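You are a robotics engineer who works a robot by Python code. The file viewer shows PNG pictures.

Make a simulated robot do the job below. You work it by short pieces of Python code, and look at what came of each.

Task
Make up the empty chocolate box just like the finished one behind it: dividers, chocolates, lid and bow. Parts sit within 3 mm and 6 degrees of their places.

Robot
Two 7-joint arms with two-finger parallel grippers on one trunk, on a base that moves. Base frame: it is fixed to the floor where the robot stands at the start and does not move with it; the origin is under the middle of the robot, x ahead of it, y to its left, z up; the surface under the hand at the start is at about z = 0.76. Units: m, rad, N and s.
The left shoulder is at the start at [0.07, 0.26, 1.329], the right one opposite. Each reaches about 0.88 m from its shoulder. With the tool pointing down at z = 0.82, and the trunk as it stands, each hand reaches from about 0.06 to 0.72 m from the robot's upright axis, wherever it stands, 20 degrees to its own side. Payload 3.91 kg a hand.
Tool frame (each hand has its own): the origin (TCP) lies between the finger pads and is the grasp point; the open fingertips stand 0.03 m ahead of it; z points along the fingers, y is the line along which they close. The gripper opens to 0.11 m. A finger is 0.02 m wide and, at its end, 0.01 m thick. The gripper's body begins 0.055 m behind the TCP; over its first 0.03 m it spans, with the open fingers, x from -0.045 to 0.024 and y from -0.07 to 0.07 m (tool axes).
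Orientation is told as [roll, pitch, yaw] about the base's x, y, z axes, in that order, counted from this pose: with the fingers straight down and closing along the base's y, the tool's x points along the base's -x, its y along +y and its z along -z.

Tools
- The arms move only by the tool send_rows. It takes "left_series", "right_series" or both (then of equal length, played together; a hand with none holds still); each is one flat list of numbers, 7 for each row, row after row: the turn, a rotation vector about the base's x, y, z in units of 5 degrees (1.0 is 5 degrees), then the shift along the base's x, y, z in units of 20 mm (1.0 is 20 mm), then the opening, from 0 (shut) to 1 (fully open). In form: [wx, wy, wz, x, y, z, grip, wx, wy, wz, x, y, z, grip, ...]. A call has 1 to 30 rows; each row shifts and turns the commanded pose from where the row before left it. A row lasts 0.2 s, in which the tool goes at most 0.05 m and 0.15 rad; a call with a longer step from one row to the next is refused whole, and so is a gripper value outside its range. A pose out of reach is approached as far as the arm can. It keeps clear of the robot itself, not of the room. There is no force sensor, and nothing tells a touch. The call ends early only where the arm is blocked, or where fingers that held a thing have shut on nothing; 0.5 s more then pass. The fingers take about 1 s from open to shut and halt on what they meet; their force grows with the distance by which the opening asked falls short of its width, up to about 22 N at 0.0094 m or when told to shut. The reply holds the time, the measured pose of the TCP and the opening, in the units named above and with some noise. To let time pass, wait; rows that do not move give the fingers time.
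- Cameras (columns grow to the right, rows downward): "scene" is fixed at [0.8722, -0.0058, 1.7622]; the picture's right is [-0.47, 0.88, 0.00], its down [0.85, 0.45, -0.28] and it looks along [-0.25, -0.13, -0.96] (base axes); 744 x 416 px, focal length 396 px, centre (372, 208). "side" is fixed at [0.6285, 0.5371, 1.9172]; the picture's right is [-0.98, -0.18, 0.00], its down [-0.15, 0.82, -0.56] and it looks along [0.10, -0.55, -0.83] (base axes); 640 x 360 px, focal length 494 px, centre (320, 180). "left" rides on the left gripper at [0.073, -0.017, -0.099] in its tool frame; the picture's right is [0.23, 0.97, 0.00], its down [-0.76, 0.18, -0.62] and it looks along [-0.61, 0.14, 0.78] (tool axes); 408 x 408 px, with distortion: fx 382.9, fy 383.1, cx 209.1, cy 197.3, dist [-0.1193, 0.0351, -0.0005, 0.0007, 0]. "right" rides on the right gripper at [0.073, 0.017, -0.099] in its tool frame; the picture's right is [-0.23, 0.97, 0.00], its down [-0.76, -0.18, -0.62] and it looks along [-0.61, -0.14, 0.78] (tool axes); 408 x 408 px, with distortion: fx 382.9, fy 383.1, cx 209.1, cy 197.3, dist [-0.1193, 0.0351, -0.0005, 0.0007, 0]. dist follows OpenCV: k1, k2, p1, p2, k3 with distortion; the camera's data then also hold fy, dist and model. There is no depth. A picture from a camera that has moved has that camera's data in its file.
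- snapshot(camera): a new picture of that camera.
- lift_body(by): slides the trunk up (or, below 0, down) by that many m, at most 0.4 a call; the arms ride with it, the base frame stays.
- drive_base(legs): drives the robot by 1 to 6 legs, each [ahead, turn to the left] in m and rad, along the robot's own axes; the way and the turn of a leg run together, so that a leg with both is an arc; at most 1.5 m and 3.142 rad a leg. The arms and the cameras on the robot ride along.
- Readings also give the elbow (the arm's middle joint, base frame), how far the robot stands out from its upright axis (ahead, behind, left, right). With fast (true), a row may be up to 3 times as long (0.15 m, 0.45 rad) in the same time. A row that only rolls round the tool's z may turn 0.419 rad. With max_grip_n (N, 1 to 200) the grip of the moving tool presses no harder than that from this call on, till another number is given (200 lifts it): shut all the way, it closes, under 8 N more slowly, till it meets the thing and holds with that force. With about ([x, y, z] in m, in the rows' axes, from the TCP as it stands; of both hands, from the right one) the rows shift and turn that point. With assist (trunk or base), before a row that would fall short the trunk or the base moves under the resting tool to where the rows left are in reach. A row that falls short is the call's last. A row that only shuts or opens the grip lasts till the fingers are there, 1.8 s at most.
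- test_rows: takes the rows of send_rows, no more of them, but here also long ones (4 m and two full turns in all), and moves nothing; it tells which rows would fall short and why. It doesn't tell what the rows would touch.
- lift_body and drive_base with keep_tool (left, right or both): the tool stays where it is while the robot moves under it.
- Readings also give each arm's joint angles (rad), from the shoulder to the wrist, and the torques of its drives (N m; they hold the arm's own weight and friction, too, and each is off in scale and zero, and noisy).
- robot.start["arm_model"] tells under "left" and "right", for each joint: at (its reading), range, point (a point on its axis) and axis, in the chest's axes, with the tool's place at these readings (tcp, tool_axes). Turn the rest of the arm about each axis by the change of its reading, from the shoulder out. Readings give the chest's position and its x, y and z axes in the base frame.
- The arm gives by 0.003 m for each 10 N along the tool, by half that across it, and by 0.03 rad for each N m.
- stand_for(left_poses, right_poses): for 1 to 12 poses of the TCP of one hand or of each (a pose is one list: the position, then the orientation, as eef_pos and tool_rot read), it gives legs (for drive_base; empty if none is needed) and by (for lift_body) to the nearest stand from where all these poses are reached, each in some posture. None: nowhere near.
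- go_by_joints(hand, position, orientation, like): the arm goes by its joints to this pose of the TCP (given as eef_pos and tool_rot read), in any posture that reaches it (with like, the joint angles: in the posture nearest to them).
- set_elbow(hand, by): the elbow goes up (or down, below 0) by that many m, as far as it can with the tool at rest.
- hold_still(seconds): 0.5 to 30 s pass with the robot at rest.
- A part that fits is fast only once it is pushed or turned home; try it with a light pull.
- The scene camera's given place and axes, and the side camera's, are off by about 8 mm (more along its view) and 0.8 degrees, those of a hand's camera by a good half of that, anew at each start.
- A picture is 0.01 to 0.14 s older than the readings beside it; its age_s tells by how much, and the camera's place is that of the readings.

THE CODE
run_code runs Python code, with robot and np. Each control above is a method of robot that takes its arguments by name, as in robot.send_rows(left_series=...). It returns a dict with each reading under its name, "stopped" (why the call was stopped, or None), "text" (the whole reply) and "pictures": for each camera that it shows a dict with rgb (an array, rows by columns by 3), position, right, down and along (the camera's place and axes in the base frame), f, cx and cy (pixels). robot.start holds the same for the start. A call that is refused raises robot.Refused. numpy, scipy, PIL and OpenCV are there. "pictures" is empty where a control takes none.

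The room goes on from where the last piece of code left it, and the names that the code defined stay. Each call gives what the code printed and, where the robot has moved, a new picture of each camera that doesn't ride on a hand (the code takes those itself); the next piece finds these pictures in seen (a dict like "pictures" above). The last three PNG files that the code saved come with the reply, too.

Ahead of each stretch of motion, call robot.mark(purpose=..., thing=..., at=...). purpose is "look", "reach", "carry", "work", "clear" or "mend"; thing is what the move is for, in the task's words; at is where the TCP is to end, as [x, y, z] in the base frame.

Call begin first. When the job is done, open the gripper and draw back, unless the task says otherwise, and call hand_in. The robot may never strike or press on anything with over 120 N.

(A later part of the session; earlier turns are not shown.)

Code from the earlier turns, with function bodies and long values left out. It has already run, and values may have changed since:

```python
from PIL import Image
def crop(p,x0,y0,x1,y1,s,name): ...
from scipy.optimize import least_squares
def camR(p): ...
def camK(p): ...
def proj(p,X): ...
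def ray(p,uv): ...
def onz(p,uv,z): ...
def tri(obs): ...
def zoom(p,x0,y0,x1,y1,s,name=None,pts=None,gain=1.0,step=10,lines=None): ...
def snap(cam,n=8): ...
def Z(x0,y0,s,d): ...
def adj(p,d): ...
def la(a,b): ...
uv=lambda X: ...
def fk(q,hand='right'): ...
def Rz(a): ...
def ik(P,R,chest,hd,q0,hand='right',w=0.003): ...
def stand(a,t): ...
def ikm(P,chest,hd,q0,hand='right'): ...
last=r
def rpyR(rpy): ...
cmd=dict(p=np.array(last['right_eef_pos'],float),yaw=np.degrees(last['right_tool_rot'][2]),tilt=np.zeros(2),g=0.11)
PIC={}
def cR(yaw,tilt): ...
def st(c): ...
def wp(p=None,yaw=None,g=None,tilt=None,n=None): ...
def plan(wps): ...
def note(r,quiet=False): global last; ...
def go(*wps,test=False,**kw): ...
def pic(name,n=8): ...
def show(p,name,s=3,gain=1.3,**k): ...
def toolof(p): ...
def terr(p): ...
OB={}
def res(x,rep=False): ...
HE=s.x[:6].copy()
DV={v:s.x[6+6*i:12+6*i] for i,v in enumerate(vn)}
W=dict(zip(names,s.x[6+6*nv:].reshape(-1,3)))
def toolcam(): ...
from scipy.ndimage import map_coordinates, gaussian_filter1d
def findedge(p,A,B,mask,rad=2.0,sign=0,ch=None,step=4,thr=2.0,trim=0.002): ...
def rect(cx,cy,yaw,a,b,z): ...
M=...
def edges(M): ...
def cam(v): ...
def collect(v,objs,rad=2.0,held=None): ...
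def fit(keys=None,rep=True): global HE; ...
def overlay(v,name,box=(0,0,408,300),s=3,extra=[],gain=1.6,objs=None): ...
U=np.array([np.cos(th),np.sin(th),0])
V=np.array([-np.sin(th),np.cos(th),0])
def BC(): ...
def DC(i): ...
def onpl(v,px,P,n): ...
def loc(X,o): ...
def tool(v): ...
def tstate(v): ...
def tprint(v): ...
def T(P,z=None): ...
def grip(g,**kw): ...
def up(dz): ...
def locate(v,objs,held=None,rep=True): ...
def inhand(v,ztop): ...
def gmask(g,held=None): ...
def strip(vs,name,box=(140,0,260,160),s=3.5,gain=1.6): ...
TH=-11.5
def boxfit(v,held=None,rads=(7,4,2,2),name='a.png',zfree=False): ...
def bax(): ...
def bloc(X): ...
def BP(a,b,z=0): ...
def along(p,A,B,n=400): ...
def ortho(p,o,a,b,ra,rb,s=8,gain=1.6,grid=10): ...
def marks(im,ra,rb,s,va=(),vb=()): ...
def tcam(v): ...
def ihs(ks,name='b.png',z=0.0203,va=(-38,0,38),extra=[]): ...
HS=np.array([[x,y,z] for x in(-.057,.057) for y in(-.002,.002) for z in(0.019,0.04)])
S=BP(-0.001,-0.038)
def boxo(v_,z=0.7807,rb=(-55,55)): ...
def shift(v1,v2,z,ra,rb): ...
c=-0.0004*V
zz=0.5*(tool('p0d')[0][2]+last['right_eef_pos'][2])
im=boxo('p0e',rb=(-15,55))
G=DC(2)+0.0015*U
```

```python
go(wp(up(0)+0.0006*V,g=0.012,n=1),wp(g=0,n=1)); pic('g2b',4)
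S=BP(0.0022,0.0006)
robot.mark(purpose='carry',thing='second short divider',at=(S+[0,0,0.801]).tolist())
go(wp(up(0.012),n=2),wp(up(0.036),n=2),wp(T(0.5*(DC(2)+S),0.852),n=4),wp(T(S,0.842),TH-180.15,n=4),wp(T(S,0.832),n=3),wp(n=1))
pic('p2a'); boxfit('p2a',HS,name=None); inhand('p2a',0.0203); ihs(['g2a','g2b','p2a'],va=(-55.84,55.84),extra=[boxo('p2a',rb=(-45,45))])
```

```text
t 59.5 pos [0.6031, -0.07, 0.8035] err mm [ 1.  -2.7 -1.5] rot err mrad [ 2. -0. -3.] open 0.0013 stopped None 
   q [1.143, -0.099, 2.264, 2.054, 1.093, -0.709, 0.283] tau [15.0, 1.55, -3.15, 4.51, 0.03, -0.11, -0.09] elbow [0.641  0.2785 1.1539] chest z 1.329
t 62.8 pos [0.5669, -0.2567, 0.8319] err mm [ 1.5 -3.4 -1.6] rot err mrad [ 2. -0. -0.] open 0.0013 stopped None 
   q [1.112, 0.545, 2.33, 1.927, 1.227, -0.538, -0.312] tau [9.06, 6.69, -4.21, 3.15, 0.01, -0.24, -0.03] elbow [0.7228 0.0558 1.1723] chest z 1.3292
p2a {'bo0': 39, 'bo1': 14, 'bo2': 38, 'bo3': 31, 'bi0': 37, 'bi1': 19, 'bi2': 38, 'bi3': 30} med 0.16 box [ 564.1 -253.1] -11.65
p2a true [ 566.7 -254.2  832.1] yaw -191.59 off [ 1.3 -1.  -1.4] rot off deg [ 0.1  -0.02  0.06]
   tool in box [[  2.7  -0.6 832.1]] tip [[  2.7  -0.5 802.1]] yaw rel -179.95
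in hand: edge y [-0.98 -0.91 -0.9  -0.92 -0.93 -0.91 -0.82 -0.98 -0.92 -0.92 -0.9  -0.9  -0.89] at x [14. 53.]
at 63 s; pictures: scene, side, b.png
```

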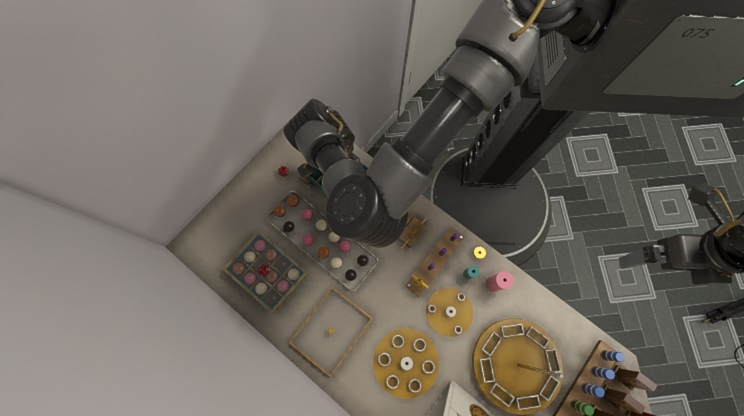

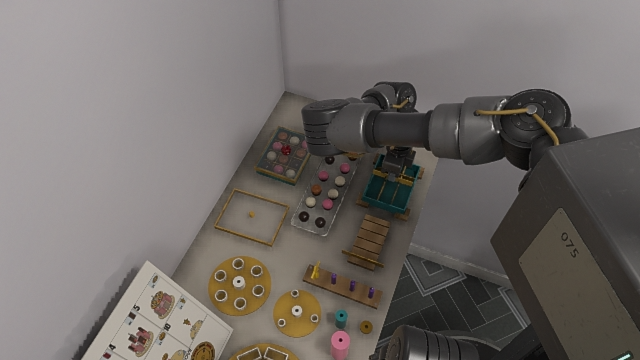

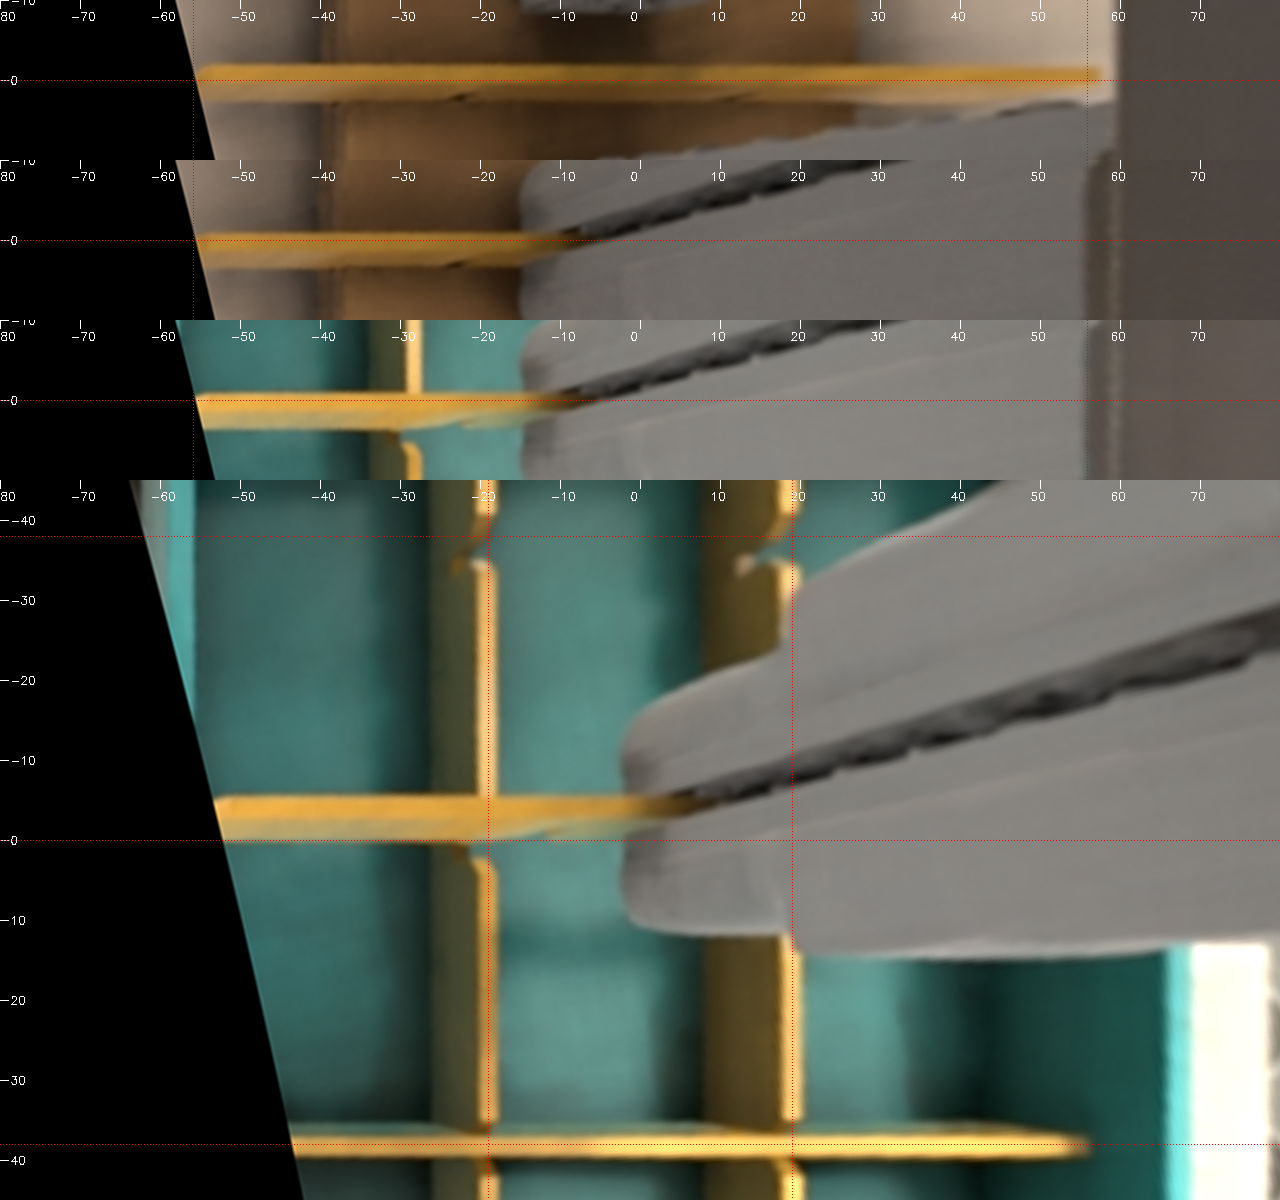

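```python
c=-0.0014*U+0.0006*V
go(wp(up(-0.002)+c,n=2),wp(up(-0.0075)+c,n=3))
pic('p2b',6); boxfit('p2b',HS,name=None); ihs(['p2a','p2b'],va=(-55.84,55.84),extra=[boxo('p2b',rb=(-25,45))])
```

```text
t 64.2 pos [0.5668, -0.2531, 0.8238] err mm [ 2.7 -0.7 -2.2] rot err mrad [ 4. -1. -0.] open 0.0013 stopped None 
   q [1.096, 0.536, 2.347, 1.906, 1.213, -0.548, -0.288] tau [9.71, 6.2, -4.25, 3.66, -0.03, -0.24, -0.12] elbow [0.7235 0.055  1.1674] chest z 1.3292
p2b {'bo0': 21, 'bo1': 14, 'bo2': 36, 'bo3': 32, 'bi0': 38, 'bi1': 19, 'bi2': 36, 'bi3': 30} med 0.18 box [ 563.6 -252.8] -11.64
p2b true [ 565.9 -252.1  823.6] yaw -191.57 off [ 1.8  0.3 -2.4] rot off deg [0.13 0.1  0.08]
   tool in box [[  2.1   1.2 823.6]] tip [[  2.    1.2 793.6]] yaw rel -179.93
at 64 s; pictures: scene, side, b.png
```

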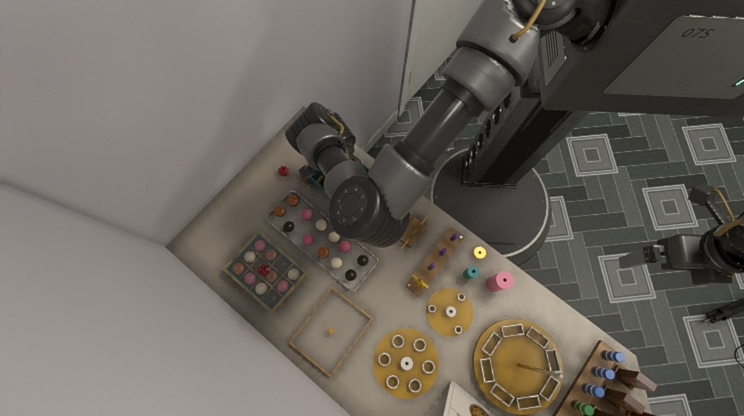

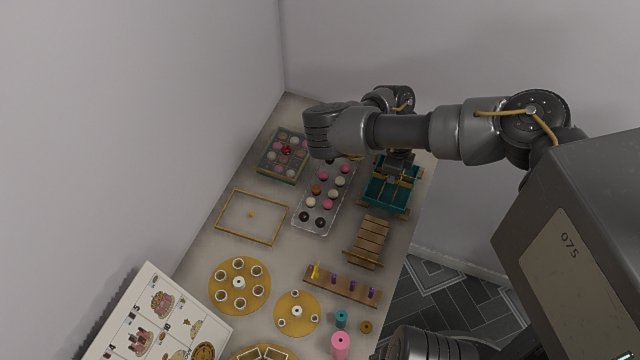

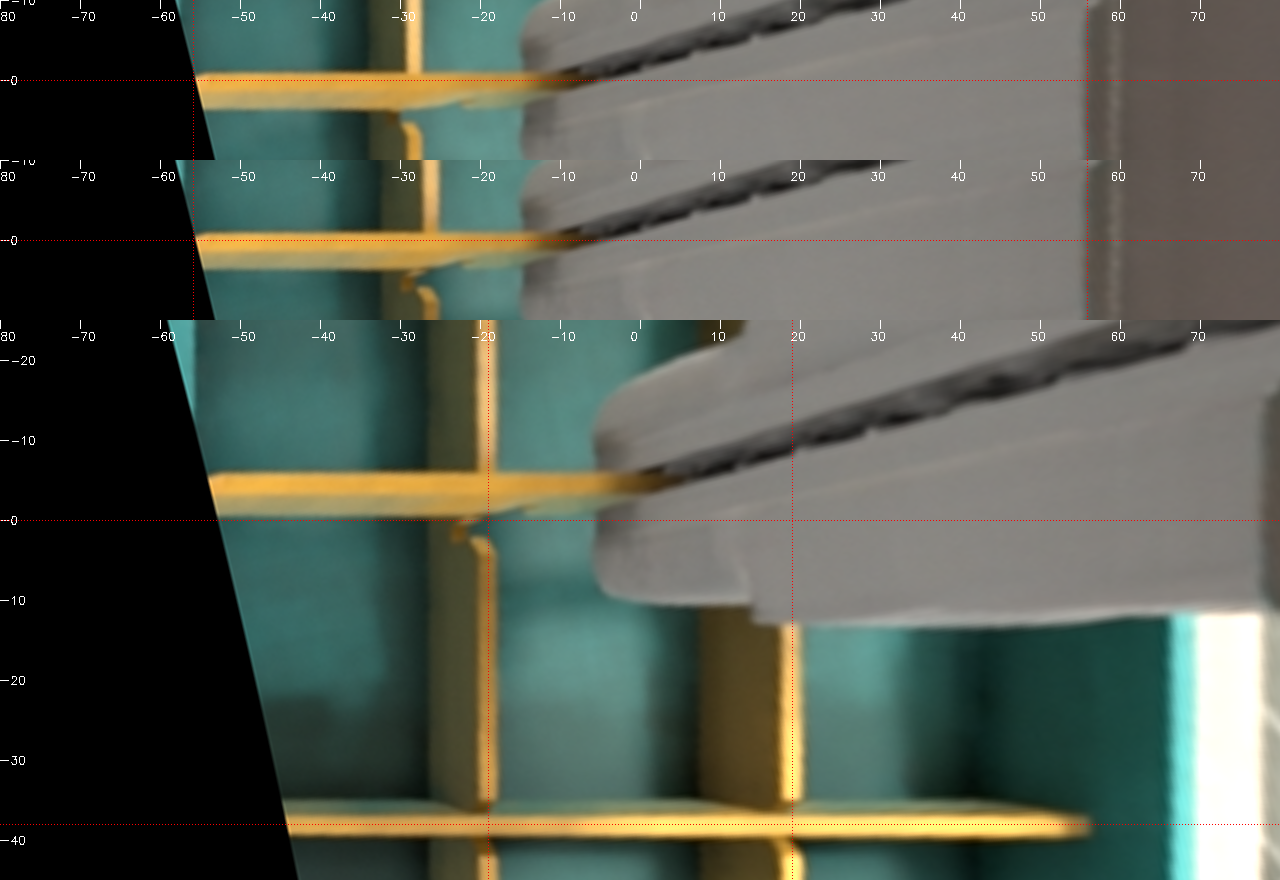

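```python
c=-0.0006*U-0.0003*V
go(wp(up(-0.005)+c,n=2),wp(up(0.8013-cmd['p'][2])+c,n=7))
pic('p2d',2); tprint('p2d'); zz=0.5*(tool('p2d')[0][2]+last['right_eef_pos'][2])
assert zz<0.8024
robot.mark(purpose='clear',thing='second short divider',at=(S+[0,0,0.84]).tolist())
grip(0.02); pic('p2e',6); boxfit('p2e',name=None); im=boxo('p2e',rb=(-45,55))
robot.mark(purpose='reach',thing='third short divider',at=(DC(4)+[0,0,0.8035]).tolist())
G=DC(4)+0.002*U+0.0003*V
go(wp(up(0.03),n=3),wp(T(0.5*(S+G),0.85),n=5),wp(T(G,0.826),TH-180,n=5),wp(T(G,0.8035),n=4),wp(n=1))
pic('g4a'); locate('g4a',['d4']); print(loc(tool('g4a')[0],DC(4))); ihs(['p2e','g4a'],va=(-55.84,55.84),extra=[im])
```

```text
t 66.2 pos [0.5666, -0.2541, 0.7992] err mm [ 3.1 -1.5 -2.1] rot err mrad [ 2. -2.  2.] open 0.0013 stopped None 
   q [1.047, 0.517, 2.393, 1.834, 1.162, -0.572, -0.208] tau [7.95, 6.41, -3.29, 3.21, -0.14, 0.06, -0.03] elbow [0.7135 0.057  1.1537] chest z 1.3296
p2d true [ 566.6 -252.8  800.7] yaw -191.59 off [ 3.2 -0.2 -0.6] rot off deg [ 0.1  -0.12  0.06]
t 67.0 pos [0.5668, -0.2534, 0.7983] err mm [ 3.3 -0.8 -3. ] rot err mrad [ 2. -0.  2.] open 0.0203 stopped None 
   q [1.045, 0.515, 2.395, 1.831, 1.159, -0.572, -0.204] tau [9.41, 7.36, -4.14, 4.01, 0.07, -0.16, -0.11] elbow [0.7123 0.0604 1.1481] chest z 1.3295
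p2e {'bo1': 18, 'bo2': 21, 'bi1': 24, 'bi2': 22} med 0.19 box [ 563.7 -251.3] -11.64
p2e true [ 566.  -252.8  800.1] yaw -191.49 off [ 2.5 -0.2 -1.2] rot off deg [ 0.11 -0.    0.16]
   tool in box [[  2.5  -1.  800.1]] tip [[  2.5  -0.9 770.1]] yaw rel -179.85
t 70.8 pos [0.6154, -0.0139, 0.8032] err mm [ 1.5 -1.3 -1.8] rot err mrad [ 2. -0. -1.] open 0.0203 stopped None 
   q [1.189, -0.271, 2.264, 2.046, 0.986, -0.675, 0.511] tau [15.03, 0.91, -3.57, 4.36, -0.08, -0.22, -0.04] elbow [0.6029 0.3292 1.1721] chest z 1.3297
g4a 11 {} d [-0.5  0.1  0.   0.   0.1 -0.5] med 0.3
g4a true [615.2 -11.4 804.1] yaw -191.52 off [ 1.4  1.3 -0.9] rot off deg [ 0.    0.01 -0.02]
[[  1.2   2.  804.1]]
at 71 s; pictures: scene, side, b.png
```

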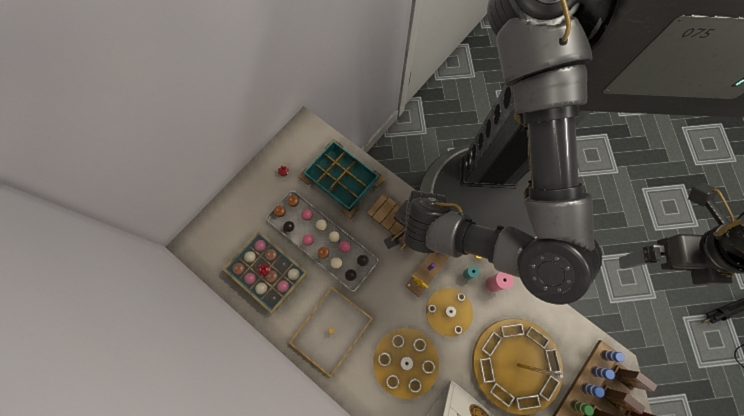

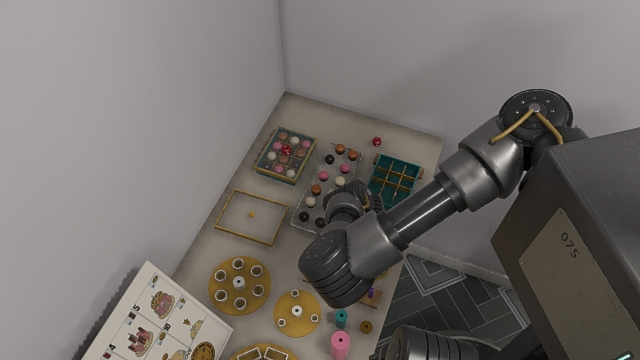

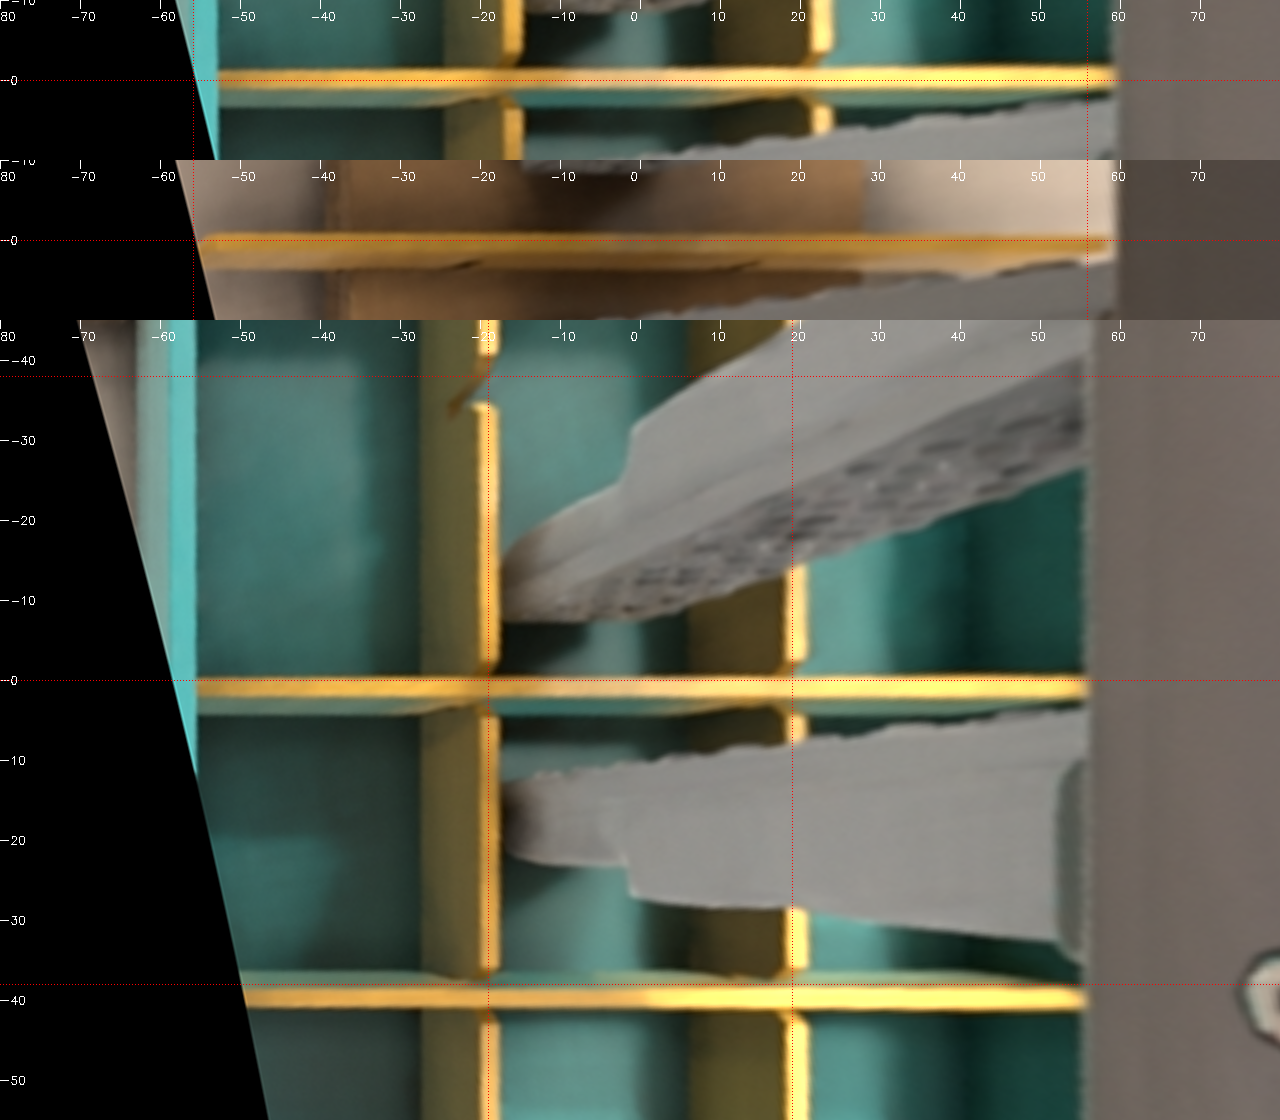

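```python
M.update(bx=0.5641,by=-0.2528)
grip(0); pic('g4b',4)
S=BP(0.0025,0.0386)
robot.mark(purpose='carry',thing='third short divider',at=(S+[0,0,0.801]).tolist())
go(wp(up(0.012),n=2),wp(up(0.036),n=2),wp(T(0.5*(DC(4)+S),0.852),n=4),wp(T(S,0.842),TH-180.15,n=4),wp(T(S,0.832),n=3),wp(n=1))
pic('p4a'); boxfit('p4a',HS,name=None); inhand('p4a',0.0203); ihs(['g4a','g4b','p4a'],va=(-55.84,55.84),extra=[boxo('p4a',rb=(-55,25))])
```

```text
t 71.5 pos [0.6155, -0.014, 0.803] err mm [ 1.6 -1.4 -2. ] rot err mrad [ 2. -0. -1.] open 0.0016 stopped None 
   q [1.189, -0.271, 2.264, 2.044, 0.986, -0.675, 0.513] tau [15.55, 0.15, -3.34, 4.56, 0.08, -0.16, -0.03] elbow [0.6029 0.3292 1.1721] chest z 1.3297
t 75.0 pos [0.5752, -0.2153, 0.8307] err mm [ 2.7 -0.3 -2.8] rot err mrad [ 2. -0.  2.] open 0.0015 stopped None 
   q [1.121, 0.417, 2.302, 1.998, 1.25, -0.592, -0.26] tau [11.43, 6.02, -4.32, 3.96, 0.19, -0.02, -0.15] elbow [0.7168 0.1034 1.1661] chest z 1.3293
p4a {'bo1': 2, 'bo2': 34, 'bo3': 28, 'bi1': 6, 'bi2': 31, 'bi3': 29} med 0.13 box [ 564.4 -253.2] -11.89
p4a true [ 574.9 -215.4  831.6] yaw -191.57 off [ 2.3 -0.4 -1.9] rot off deg [ 0.02 -0.05  0.08]
   tool in box [[  2.4  39.1 831.6]] tip [[  2.4  39.2 801.6]] yaw rel -179.68
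in hand: edge y [-1.12 -1.15 -1.12 -1.16 -1.14 -1.15 -1.05 -1.15 -1.13 -1.1  -1.11 -1.09 -0.96] at x [14. 53.]
at 75 s; pictures: scene, side, b.png
```

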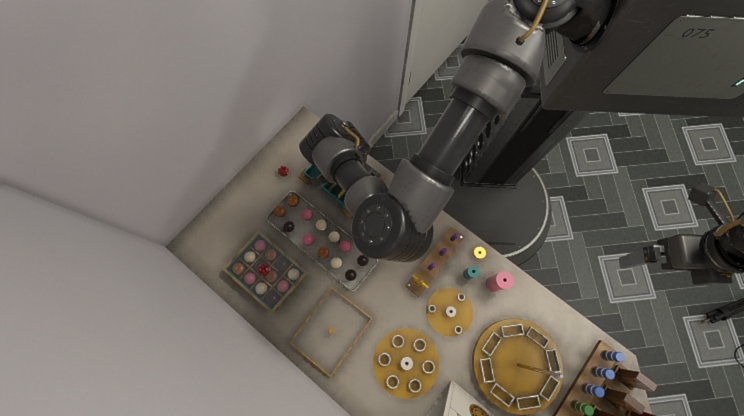

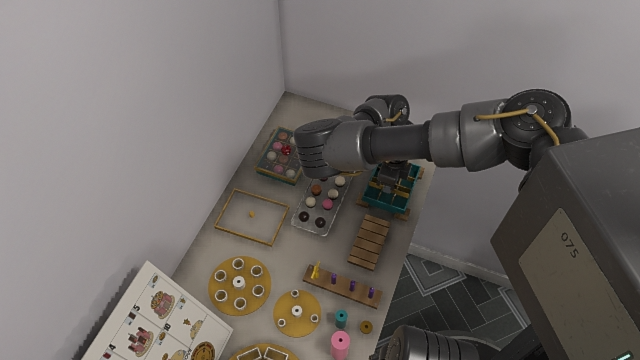

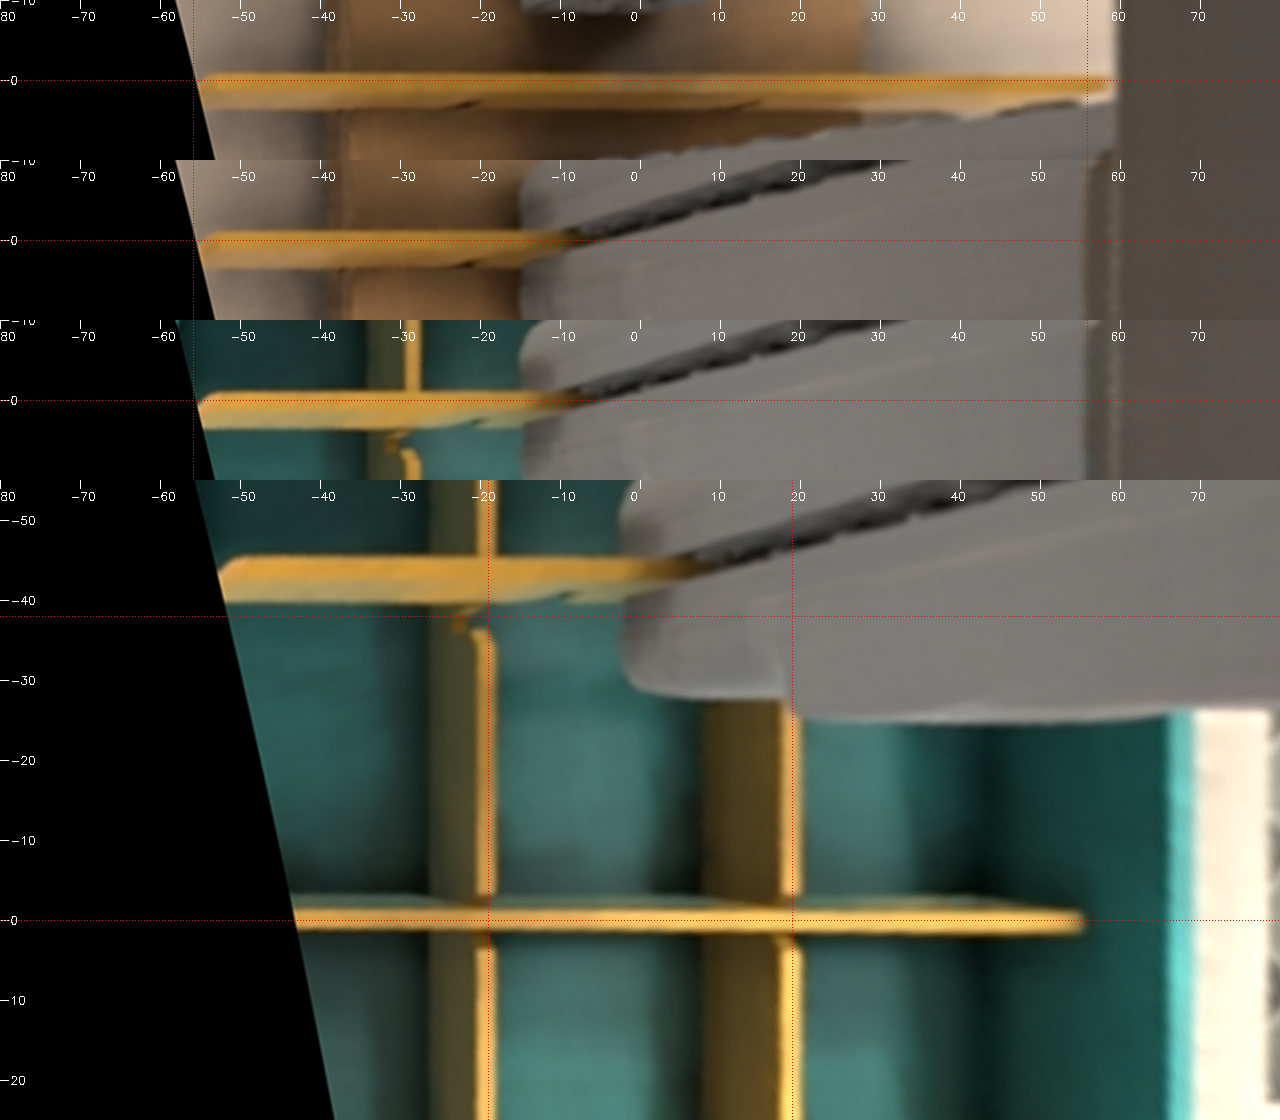

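```python
c=0.0005*U-0.0012*V
go(wp(up(-0.002)+c,cmd['yaw']-0.1,n=2),wp(up(-0.007)+c,n=3))
pic('p4b',6); boxfit('p4b',HS,name=None); ihs(['p4a','p4b'],va=(-55.84,55.84),extra=[boxo('p4b',rb=(-55,25))])
b=bloc(tool('p4b')[0])[0]; e=np.array([2.9-b[0],38.3-b[1]]); print(e)
if np.abs(e).max()<1.3 and b[2]<825.6:
    c=0.0007*(e[0]*U+e[1]*V)
    go(wp(up(-0.005)+c,n=2),wp(up(0.8013-cmd['p'][2])+c,n=7))
    pic('p4d',6); tprint('p4d'); ihs(['p4a','p4b','p4d'],va=(-55.84,55.84),extra=[boxo('p4d',rb=(-55,25))])
```

```text
t 76.4 pos [0.5752, -0.2186, 0.8247] err mm [ 2.4 -2.3 -1.8] rot err mrad [ 2. -0.  3.] open 0.0015 stopped None 
   q [1.107, 0.414, 2.313, 1.974, 1.237, -0.597, -0.234] tau [10.68, 5.48, -3.84, 3.36, -0.06, -0.09, -0.03] elbow [0.7169 0.1001 1.1602] chest z 1.3293
p4b {'bo1': 7, 'bo2': 35, 'bo3': 28, 'bi1': 11, 'bi2': 31, 'bi3': 27} med 0.13 box [ 563.3 -253.3] -11.75
p4b true [ 574.3 -217.3  824.9] yaw -191.53 off [ 1.5 -1.  -1.6] rot off deg [ 0.05 -0.06  0.22]
   tool in box [[  3.5  37.6 824.9]] tip [[  3.5  37.6 794.9]] yaw rel -179.78
[-0.6  0.7]
t 78.5 pos [0.5752, -0.2164, 0.8003] err mm [ 2.7 -0.7 -1. ] rot err mrad [ 2. -0.  3.] open 0.0015 stopped None 
   q [1.058, 0.389, 2.351, 1.897, 1.183, -0.623, -0.138] tau [10.99, 5.43, -3.78, 3.68, -0.08, -0.18, -0.05] elbow [0.7081 0.1053 1.1424] chest z 1.3294
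p4d true [ 575.8 -216.6  799.3] yaw -191.58 off [ 3.3 -0.9 -2. ] rot off deg [ 0.06 -0.04  0.17]
at 79 s; pictures: scene, side, b.png
```

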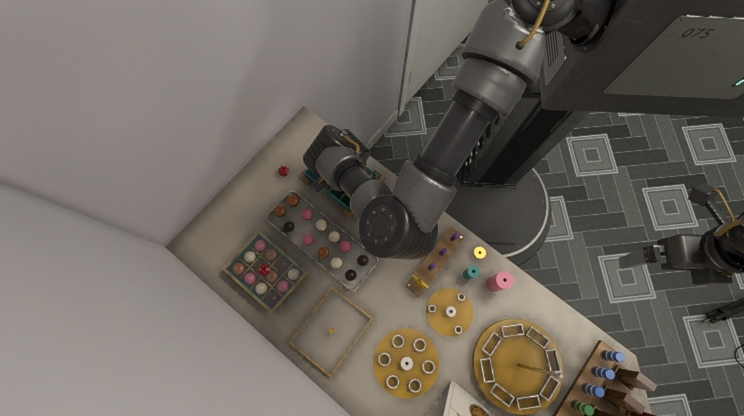

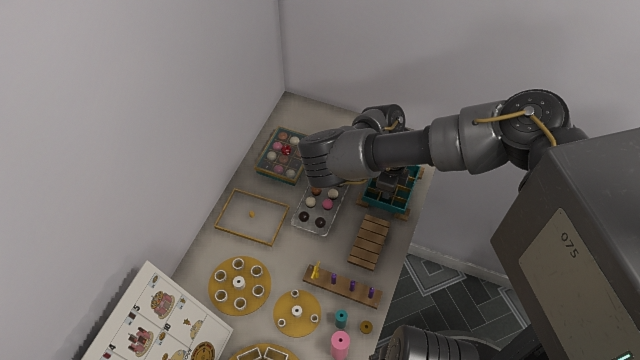

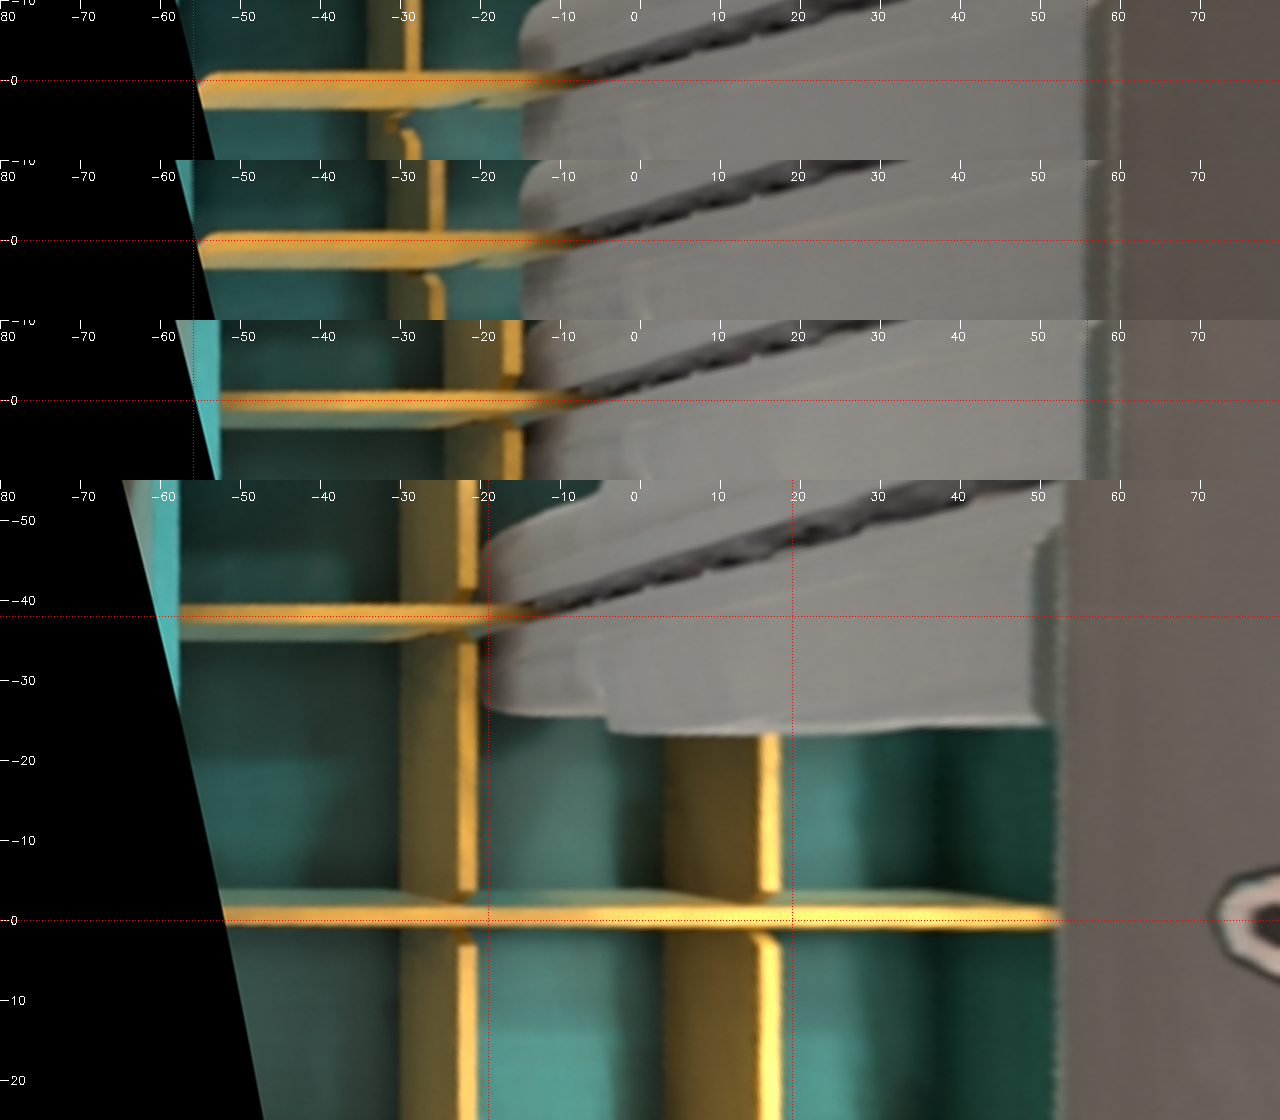

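```python
robot.mark(purpose='clear',thing='third short divider',at=(S+[0,0,0.84]).tolist())
grip(0.016)
CH={n:W[n]*[1,1,0] for n in W if n[0] in 'AB'}
for n in CH:
    ob=[(cam(v),OB[v][n]) for v in('R0','s1','s2') if n in OB[v]]
    print(n,np.round(CH[n][:2]*1000,1),[np.round(onz(p,q,0.7785)[0,:2]*1000,1) for p,q in ob])
robot.mark(purpose='reach',thing='caramel chocolate',at=(CH['B3']+[0,0,0.806]).tolist())
OFF=np.array([0.002,-0.0006,-0.0016])
go(wp(up(0.03),n=3),wp(T(0.5*(S+CH['B3']),0.862),TH-135,g=0.034,n=7),wp(T(CH['B3'],0.845),TH-90,n=7),wp(n=1))
pic('c1h'); tprint('c1h'); show(PIC['c1h'],'a.png',gain=1.6)
_=zoom(snap('scene'),295,130,400,225,9,'b.png',gain=1.8)
```

```text
t 79.3 pos [0.5754, -0.2163, 0.8001] err mm [ 2.9 -0.6 -1.2] rot err mrad [ 2. -0.  3.] open 0.0163 stopped None 
   q [1.058, 0.389, 2.351, 1.897, 1.182, -0.623, -0.138] tau [10.65, 6.38, -3.85, 4.04, 0.06, -0.14, -0.09] elbow [0.7098 0.1069 1.1422] chest z 1.3293
A0 [ 684.6 -331.8] [array([ 686.5, -331.2]), array([ 684.8, -333.3])]
A1 [ 699.9 -281.5] [array([ 701., -281.]), array([ 700.3, -282.8]), array([ 700.8, -283. ])]
A2 [ 706.3 -234.3] [array([ 707.5, -233.6]), array([ 706.5, -235.4]), array([ 707.4, -235.4])]
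A3 [ 718.1 -189. ] [array([ 718.7, -189.8])]
A4 [ 727.  -154.6] [array([ 727.9, -153.9])]
A5 [737. -97.] [array([737.1, -94.5])]
B0 [ 724.4 -347.9] [array([ 726.7, -347.6])]
B1 [ 748.6 -307.2] [array([ 746.7, -306.4]), array([ 748.5, -303.6])]
B2 [ 755.6 -244.5] [array([ 756.9, -244. ]), array([ 756.1, -245. ])]
B3 [ 766.3 -193.8] [array([ 769. , -192.5]), array([ 766.9, -195.6])]
B4 [ 773.9 -151.5] [array([ 774.6, -152.4])]
B5 [ 783.3 -106.2] [array([ 783.3, -104. ])]
t 83.4 pos [0.7668, -0.1937, 0.8446] err mm [ 2.5 -0.5 -2. ] rot err mrad [ 2.  3. -4.] open 0.0324 stopped None 
   q [1.232, 0.248, 2.007, 1.527, 1.21, -0.309, -1.147] tau [16.52, 4.8, -4.62, 1.2, -0.04, -0.27, 0.01] elbow [0.7191 0.1702 1.1966] chest z 1.328
c1h true [ 765.  -193.3  845. ] yaw -101.7 off [ 0.8 -0.1 -1.6] rot off deg [ 0.07  0.25 -0.2 ]
at 83 s; pictures: scene, side, a.png, b.png
```

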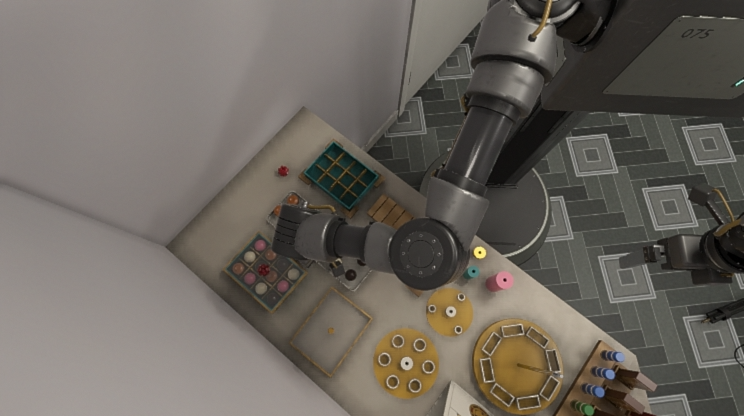

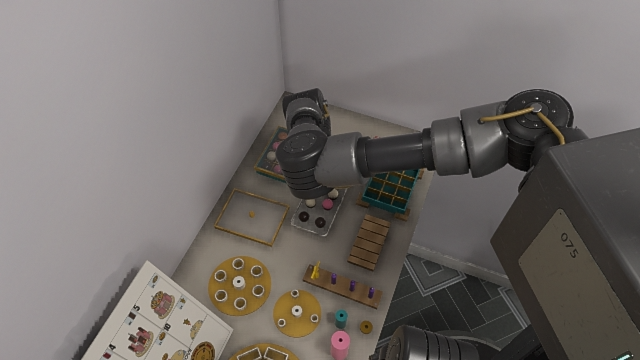

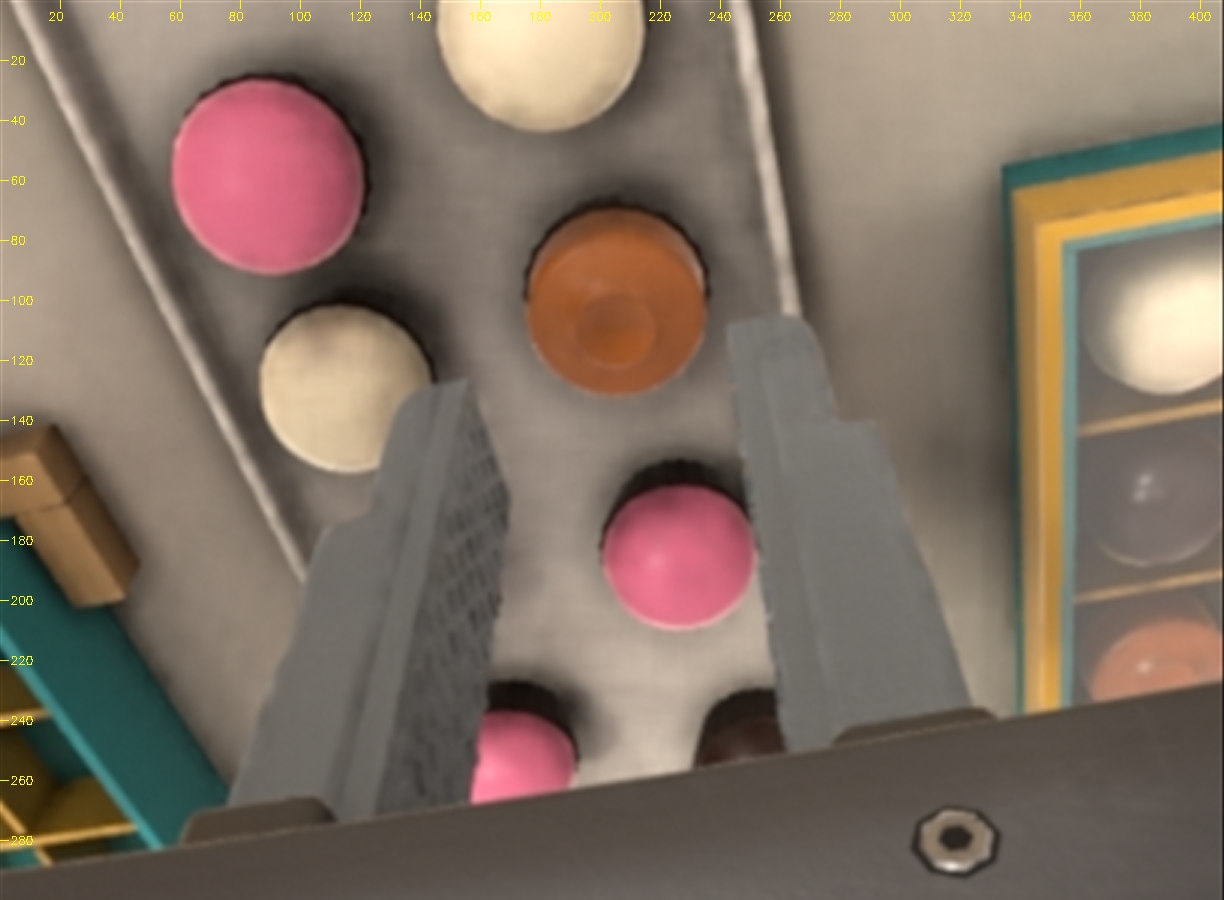

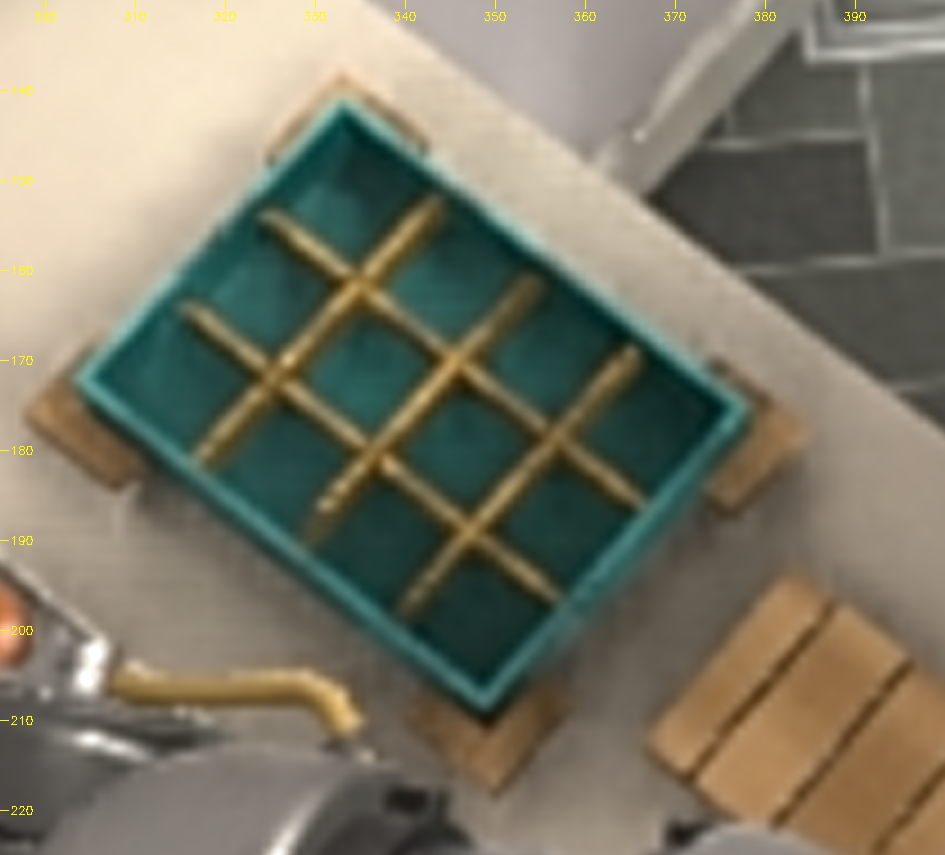

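```python
KIND=dict(A0='c',B0='c',B3='c',A1='p',B2='p',A4='p',A2='w',A3='w',B4='w',B1='d',A5='d',B5='d')
SH={k:np.array([0.0135,0.773,0.778,0.008]) for k in 'cpwd'}; SH['c']=np.array([0.0135,0.773,0.782,0.003])
ang=np.linspace(0,2*np.pi,48,endpoint=False); cs=np.c_[np.cos(ang),np.sin(ang)]
def ring(c,r,z): return np.c_[c[0]+r*cs[:,0],c[1]+r*cs[:,1],np.full(48,z)]
def body(c,sh,dz=0):
    r,z0,z1,h=sh
    return np.vstack([ring(c,r,z0+dz)]+[ring(c,r*np.cos(a),z1+dz+h*np.sin(a)) for a in np.linspace(0,1.3,10)])
DIR=cs[::2]
def sil(p,X):
    q=proj(p,X); i=np.argmax(q@DIR.T,0); return q[i]
CHN=dict(c=[1,-.3,-.7],p=[1,-1,0.0],w=[1,.3,-1.0],d=[-.5,-.5,-.5])
def contour(p,X,kind,mask,rad=3.0):
    q=sil(p,X); out=[]; ss=np.arange(-rad-2,rad+2.01,0.25)
    for j,(a,n) in enumerate(zip(q,DIR)):
        if not(0<=a[0]<407 and 0<=a[1]<407) or mask[int(a[1]+.5),int(a[0]+.5)]: continue
        P=a+np.outer(ss,n); d=np.array([-n[1],n[0]])
        pr=sum(np.stack([map_coordinates(p['f32'][:,:,k],[P[:,1]+t*d[1],P[:,0]+t*d[0]],order=1,mode='nearest') for k in range(3)],1) for t in(-1,0,1))/3
        g3=-gaussian_filter1d(pr,2.5,axis=0,order=1)*4; g=np.linalg.norm(g3,axis=1)*(g3@np.array(CHN[kind])>0)
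        ii=np.where(np.abs(ss)<=rad)[0]; i=ii[np.argmax(g[ii])]
        if i in(ii[0],ii[-1]) or g[i]<3: continue
        out.append((j,a@n+ss[i]))
    return np.array(out).reshape(-1,2)
def cres(p,X,o): return (proj(p,X)@DIR[o[:,0].astype(int)].T).max(0)-o[:,1]
def infront(p,c,lim=0.62):
    x=(np.r_[c[:2],0.778]-p['position'])@camR(p).T; return x[2]>0.05 and abs(x[0]/x[2])<lim and abs(x[1]/x[2])<lim
vs=['R0','s1','s2','c1h','p3a','p3f']; ns=[n for n in CH if KIND[n]!='d']; DV['c1h']=np.zeros(6)
MK={v:gmask(PIC[v]['r']['right_opening']) for v in vs}
for rad in(4,2.5,2):
    CO=[(v,n,contour(cam(v),body(CH[n],SH[KIND[n]]),KIND[n],MK[v],rad)) for v in vs for n in ns if infront(cam(v),CH[n])]
    CO=[c for c in CO if len(c[2])>5]
    def f(x):
        sh=dict(zip('cpw',x[:12].reshape(3,4))); c=dict(zip(ns,x[18:].reshape(-1,2))); cm={v:cam(v) for v in vs}; cm['c1h']=adj(PIC['c1h'],HE+x[12:18])
        return np.concatenate([cres(cm[v],body(c[n],sh[KIND[n]]),o)/0.4 for v,n,o in CO]+[x[12:18]/np.array([.0006]*3+[.001]*3)])
    s=least_squares(f,np.r_[np.concatenate([SH[k] for k in 'cpw']),DV['c1h'],np.concatenate([CH[n][:2] for n in ns])],x_scale=1e-3,loss='soft_l1',max_nfev=20)
    SH.update(zip('cpw',s.x[:12].reshape(3,4))); DV['c1h']=s.x[12:18]; CH.update({n:np.r_[c,0] for n,c in zip(ns,s.x[18:].reshape(-1,2))})
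print({k:np.round(v*1000,1) for k,v in SH.items()},np.median(np.abs(s.fun))*0.4,np.round(DV['c1h']*1000,1)); print({n:np.round(CH[n][:2]*1000,1) for n in ns})
pts=lambda v:np.vstack([sil(cam(v),body(CH[n],SH[KIND[n]])) for n in CH if infront(cam(v),CH[n])])
zoom(PIC['c1h'],140,50,290,270,6,'a.png',gain=1.8,pts=pts('c1h'))
Image.fromarray(np.hstack([zoom(PIC['p3a'],0,185,95,295,7,gain=2.0,pts=pts('p3a')),zoom(PIC['p3f'],0,185,60,295,7,gain=2.0),zoom(PIC['c1h'],350,130,408,240,7,gain=1.8)])).save('b.png')
```

```text
{'c': array([ 13.7, 770.2, 783.6,   7. ]), 'p': array([ 14.2, 779.7, 777.5,  15.4]), 'w': array([ 14. , 776.9, 780.4,  10.7]), 'd': array([ 13.5, 773. , 778. ,   8. ])} 0.26372644812077795 [ 1.1  0.1  0.6  0.2  1.  -0.8]
{'A0': array([ 684.9, -331.4]), 'A1': array([ 700.2, -281.1]), 'A2': array([ 707.1, -234.4]), 'A3': array([ 718.7, -189.1]), 'A4': array([ 727.3, -153.8]), 'B0': array([ 724.7, -347.7]), 'B2': array([ 755.2, -243.8]), 'B3': array([ 766.4, -193.9]), 'B4': array([ 774.3, -152. ])}
at 83 s; pictures: a.png, b.png
```

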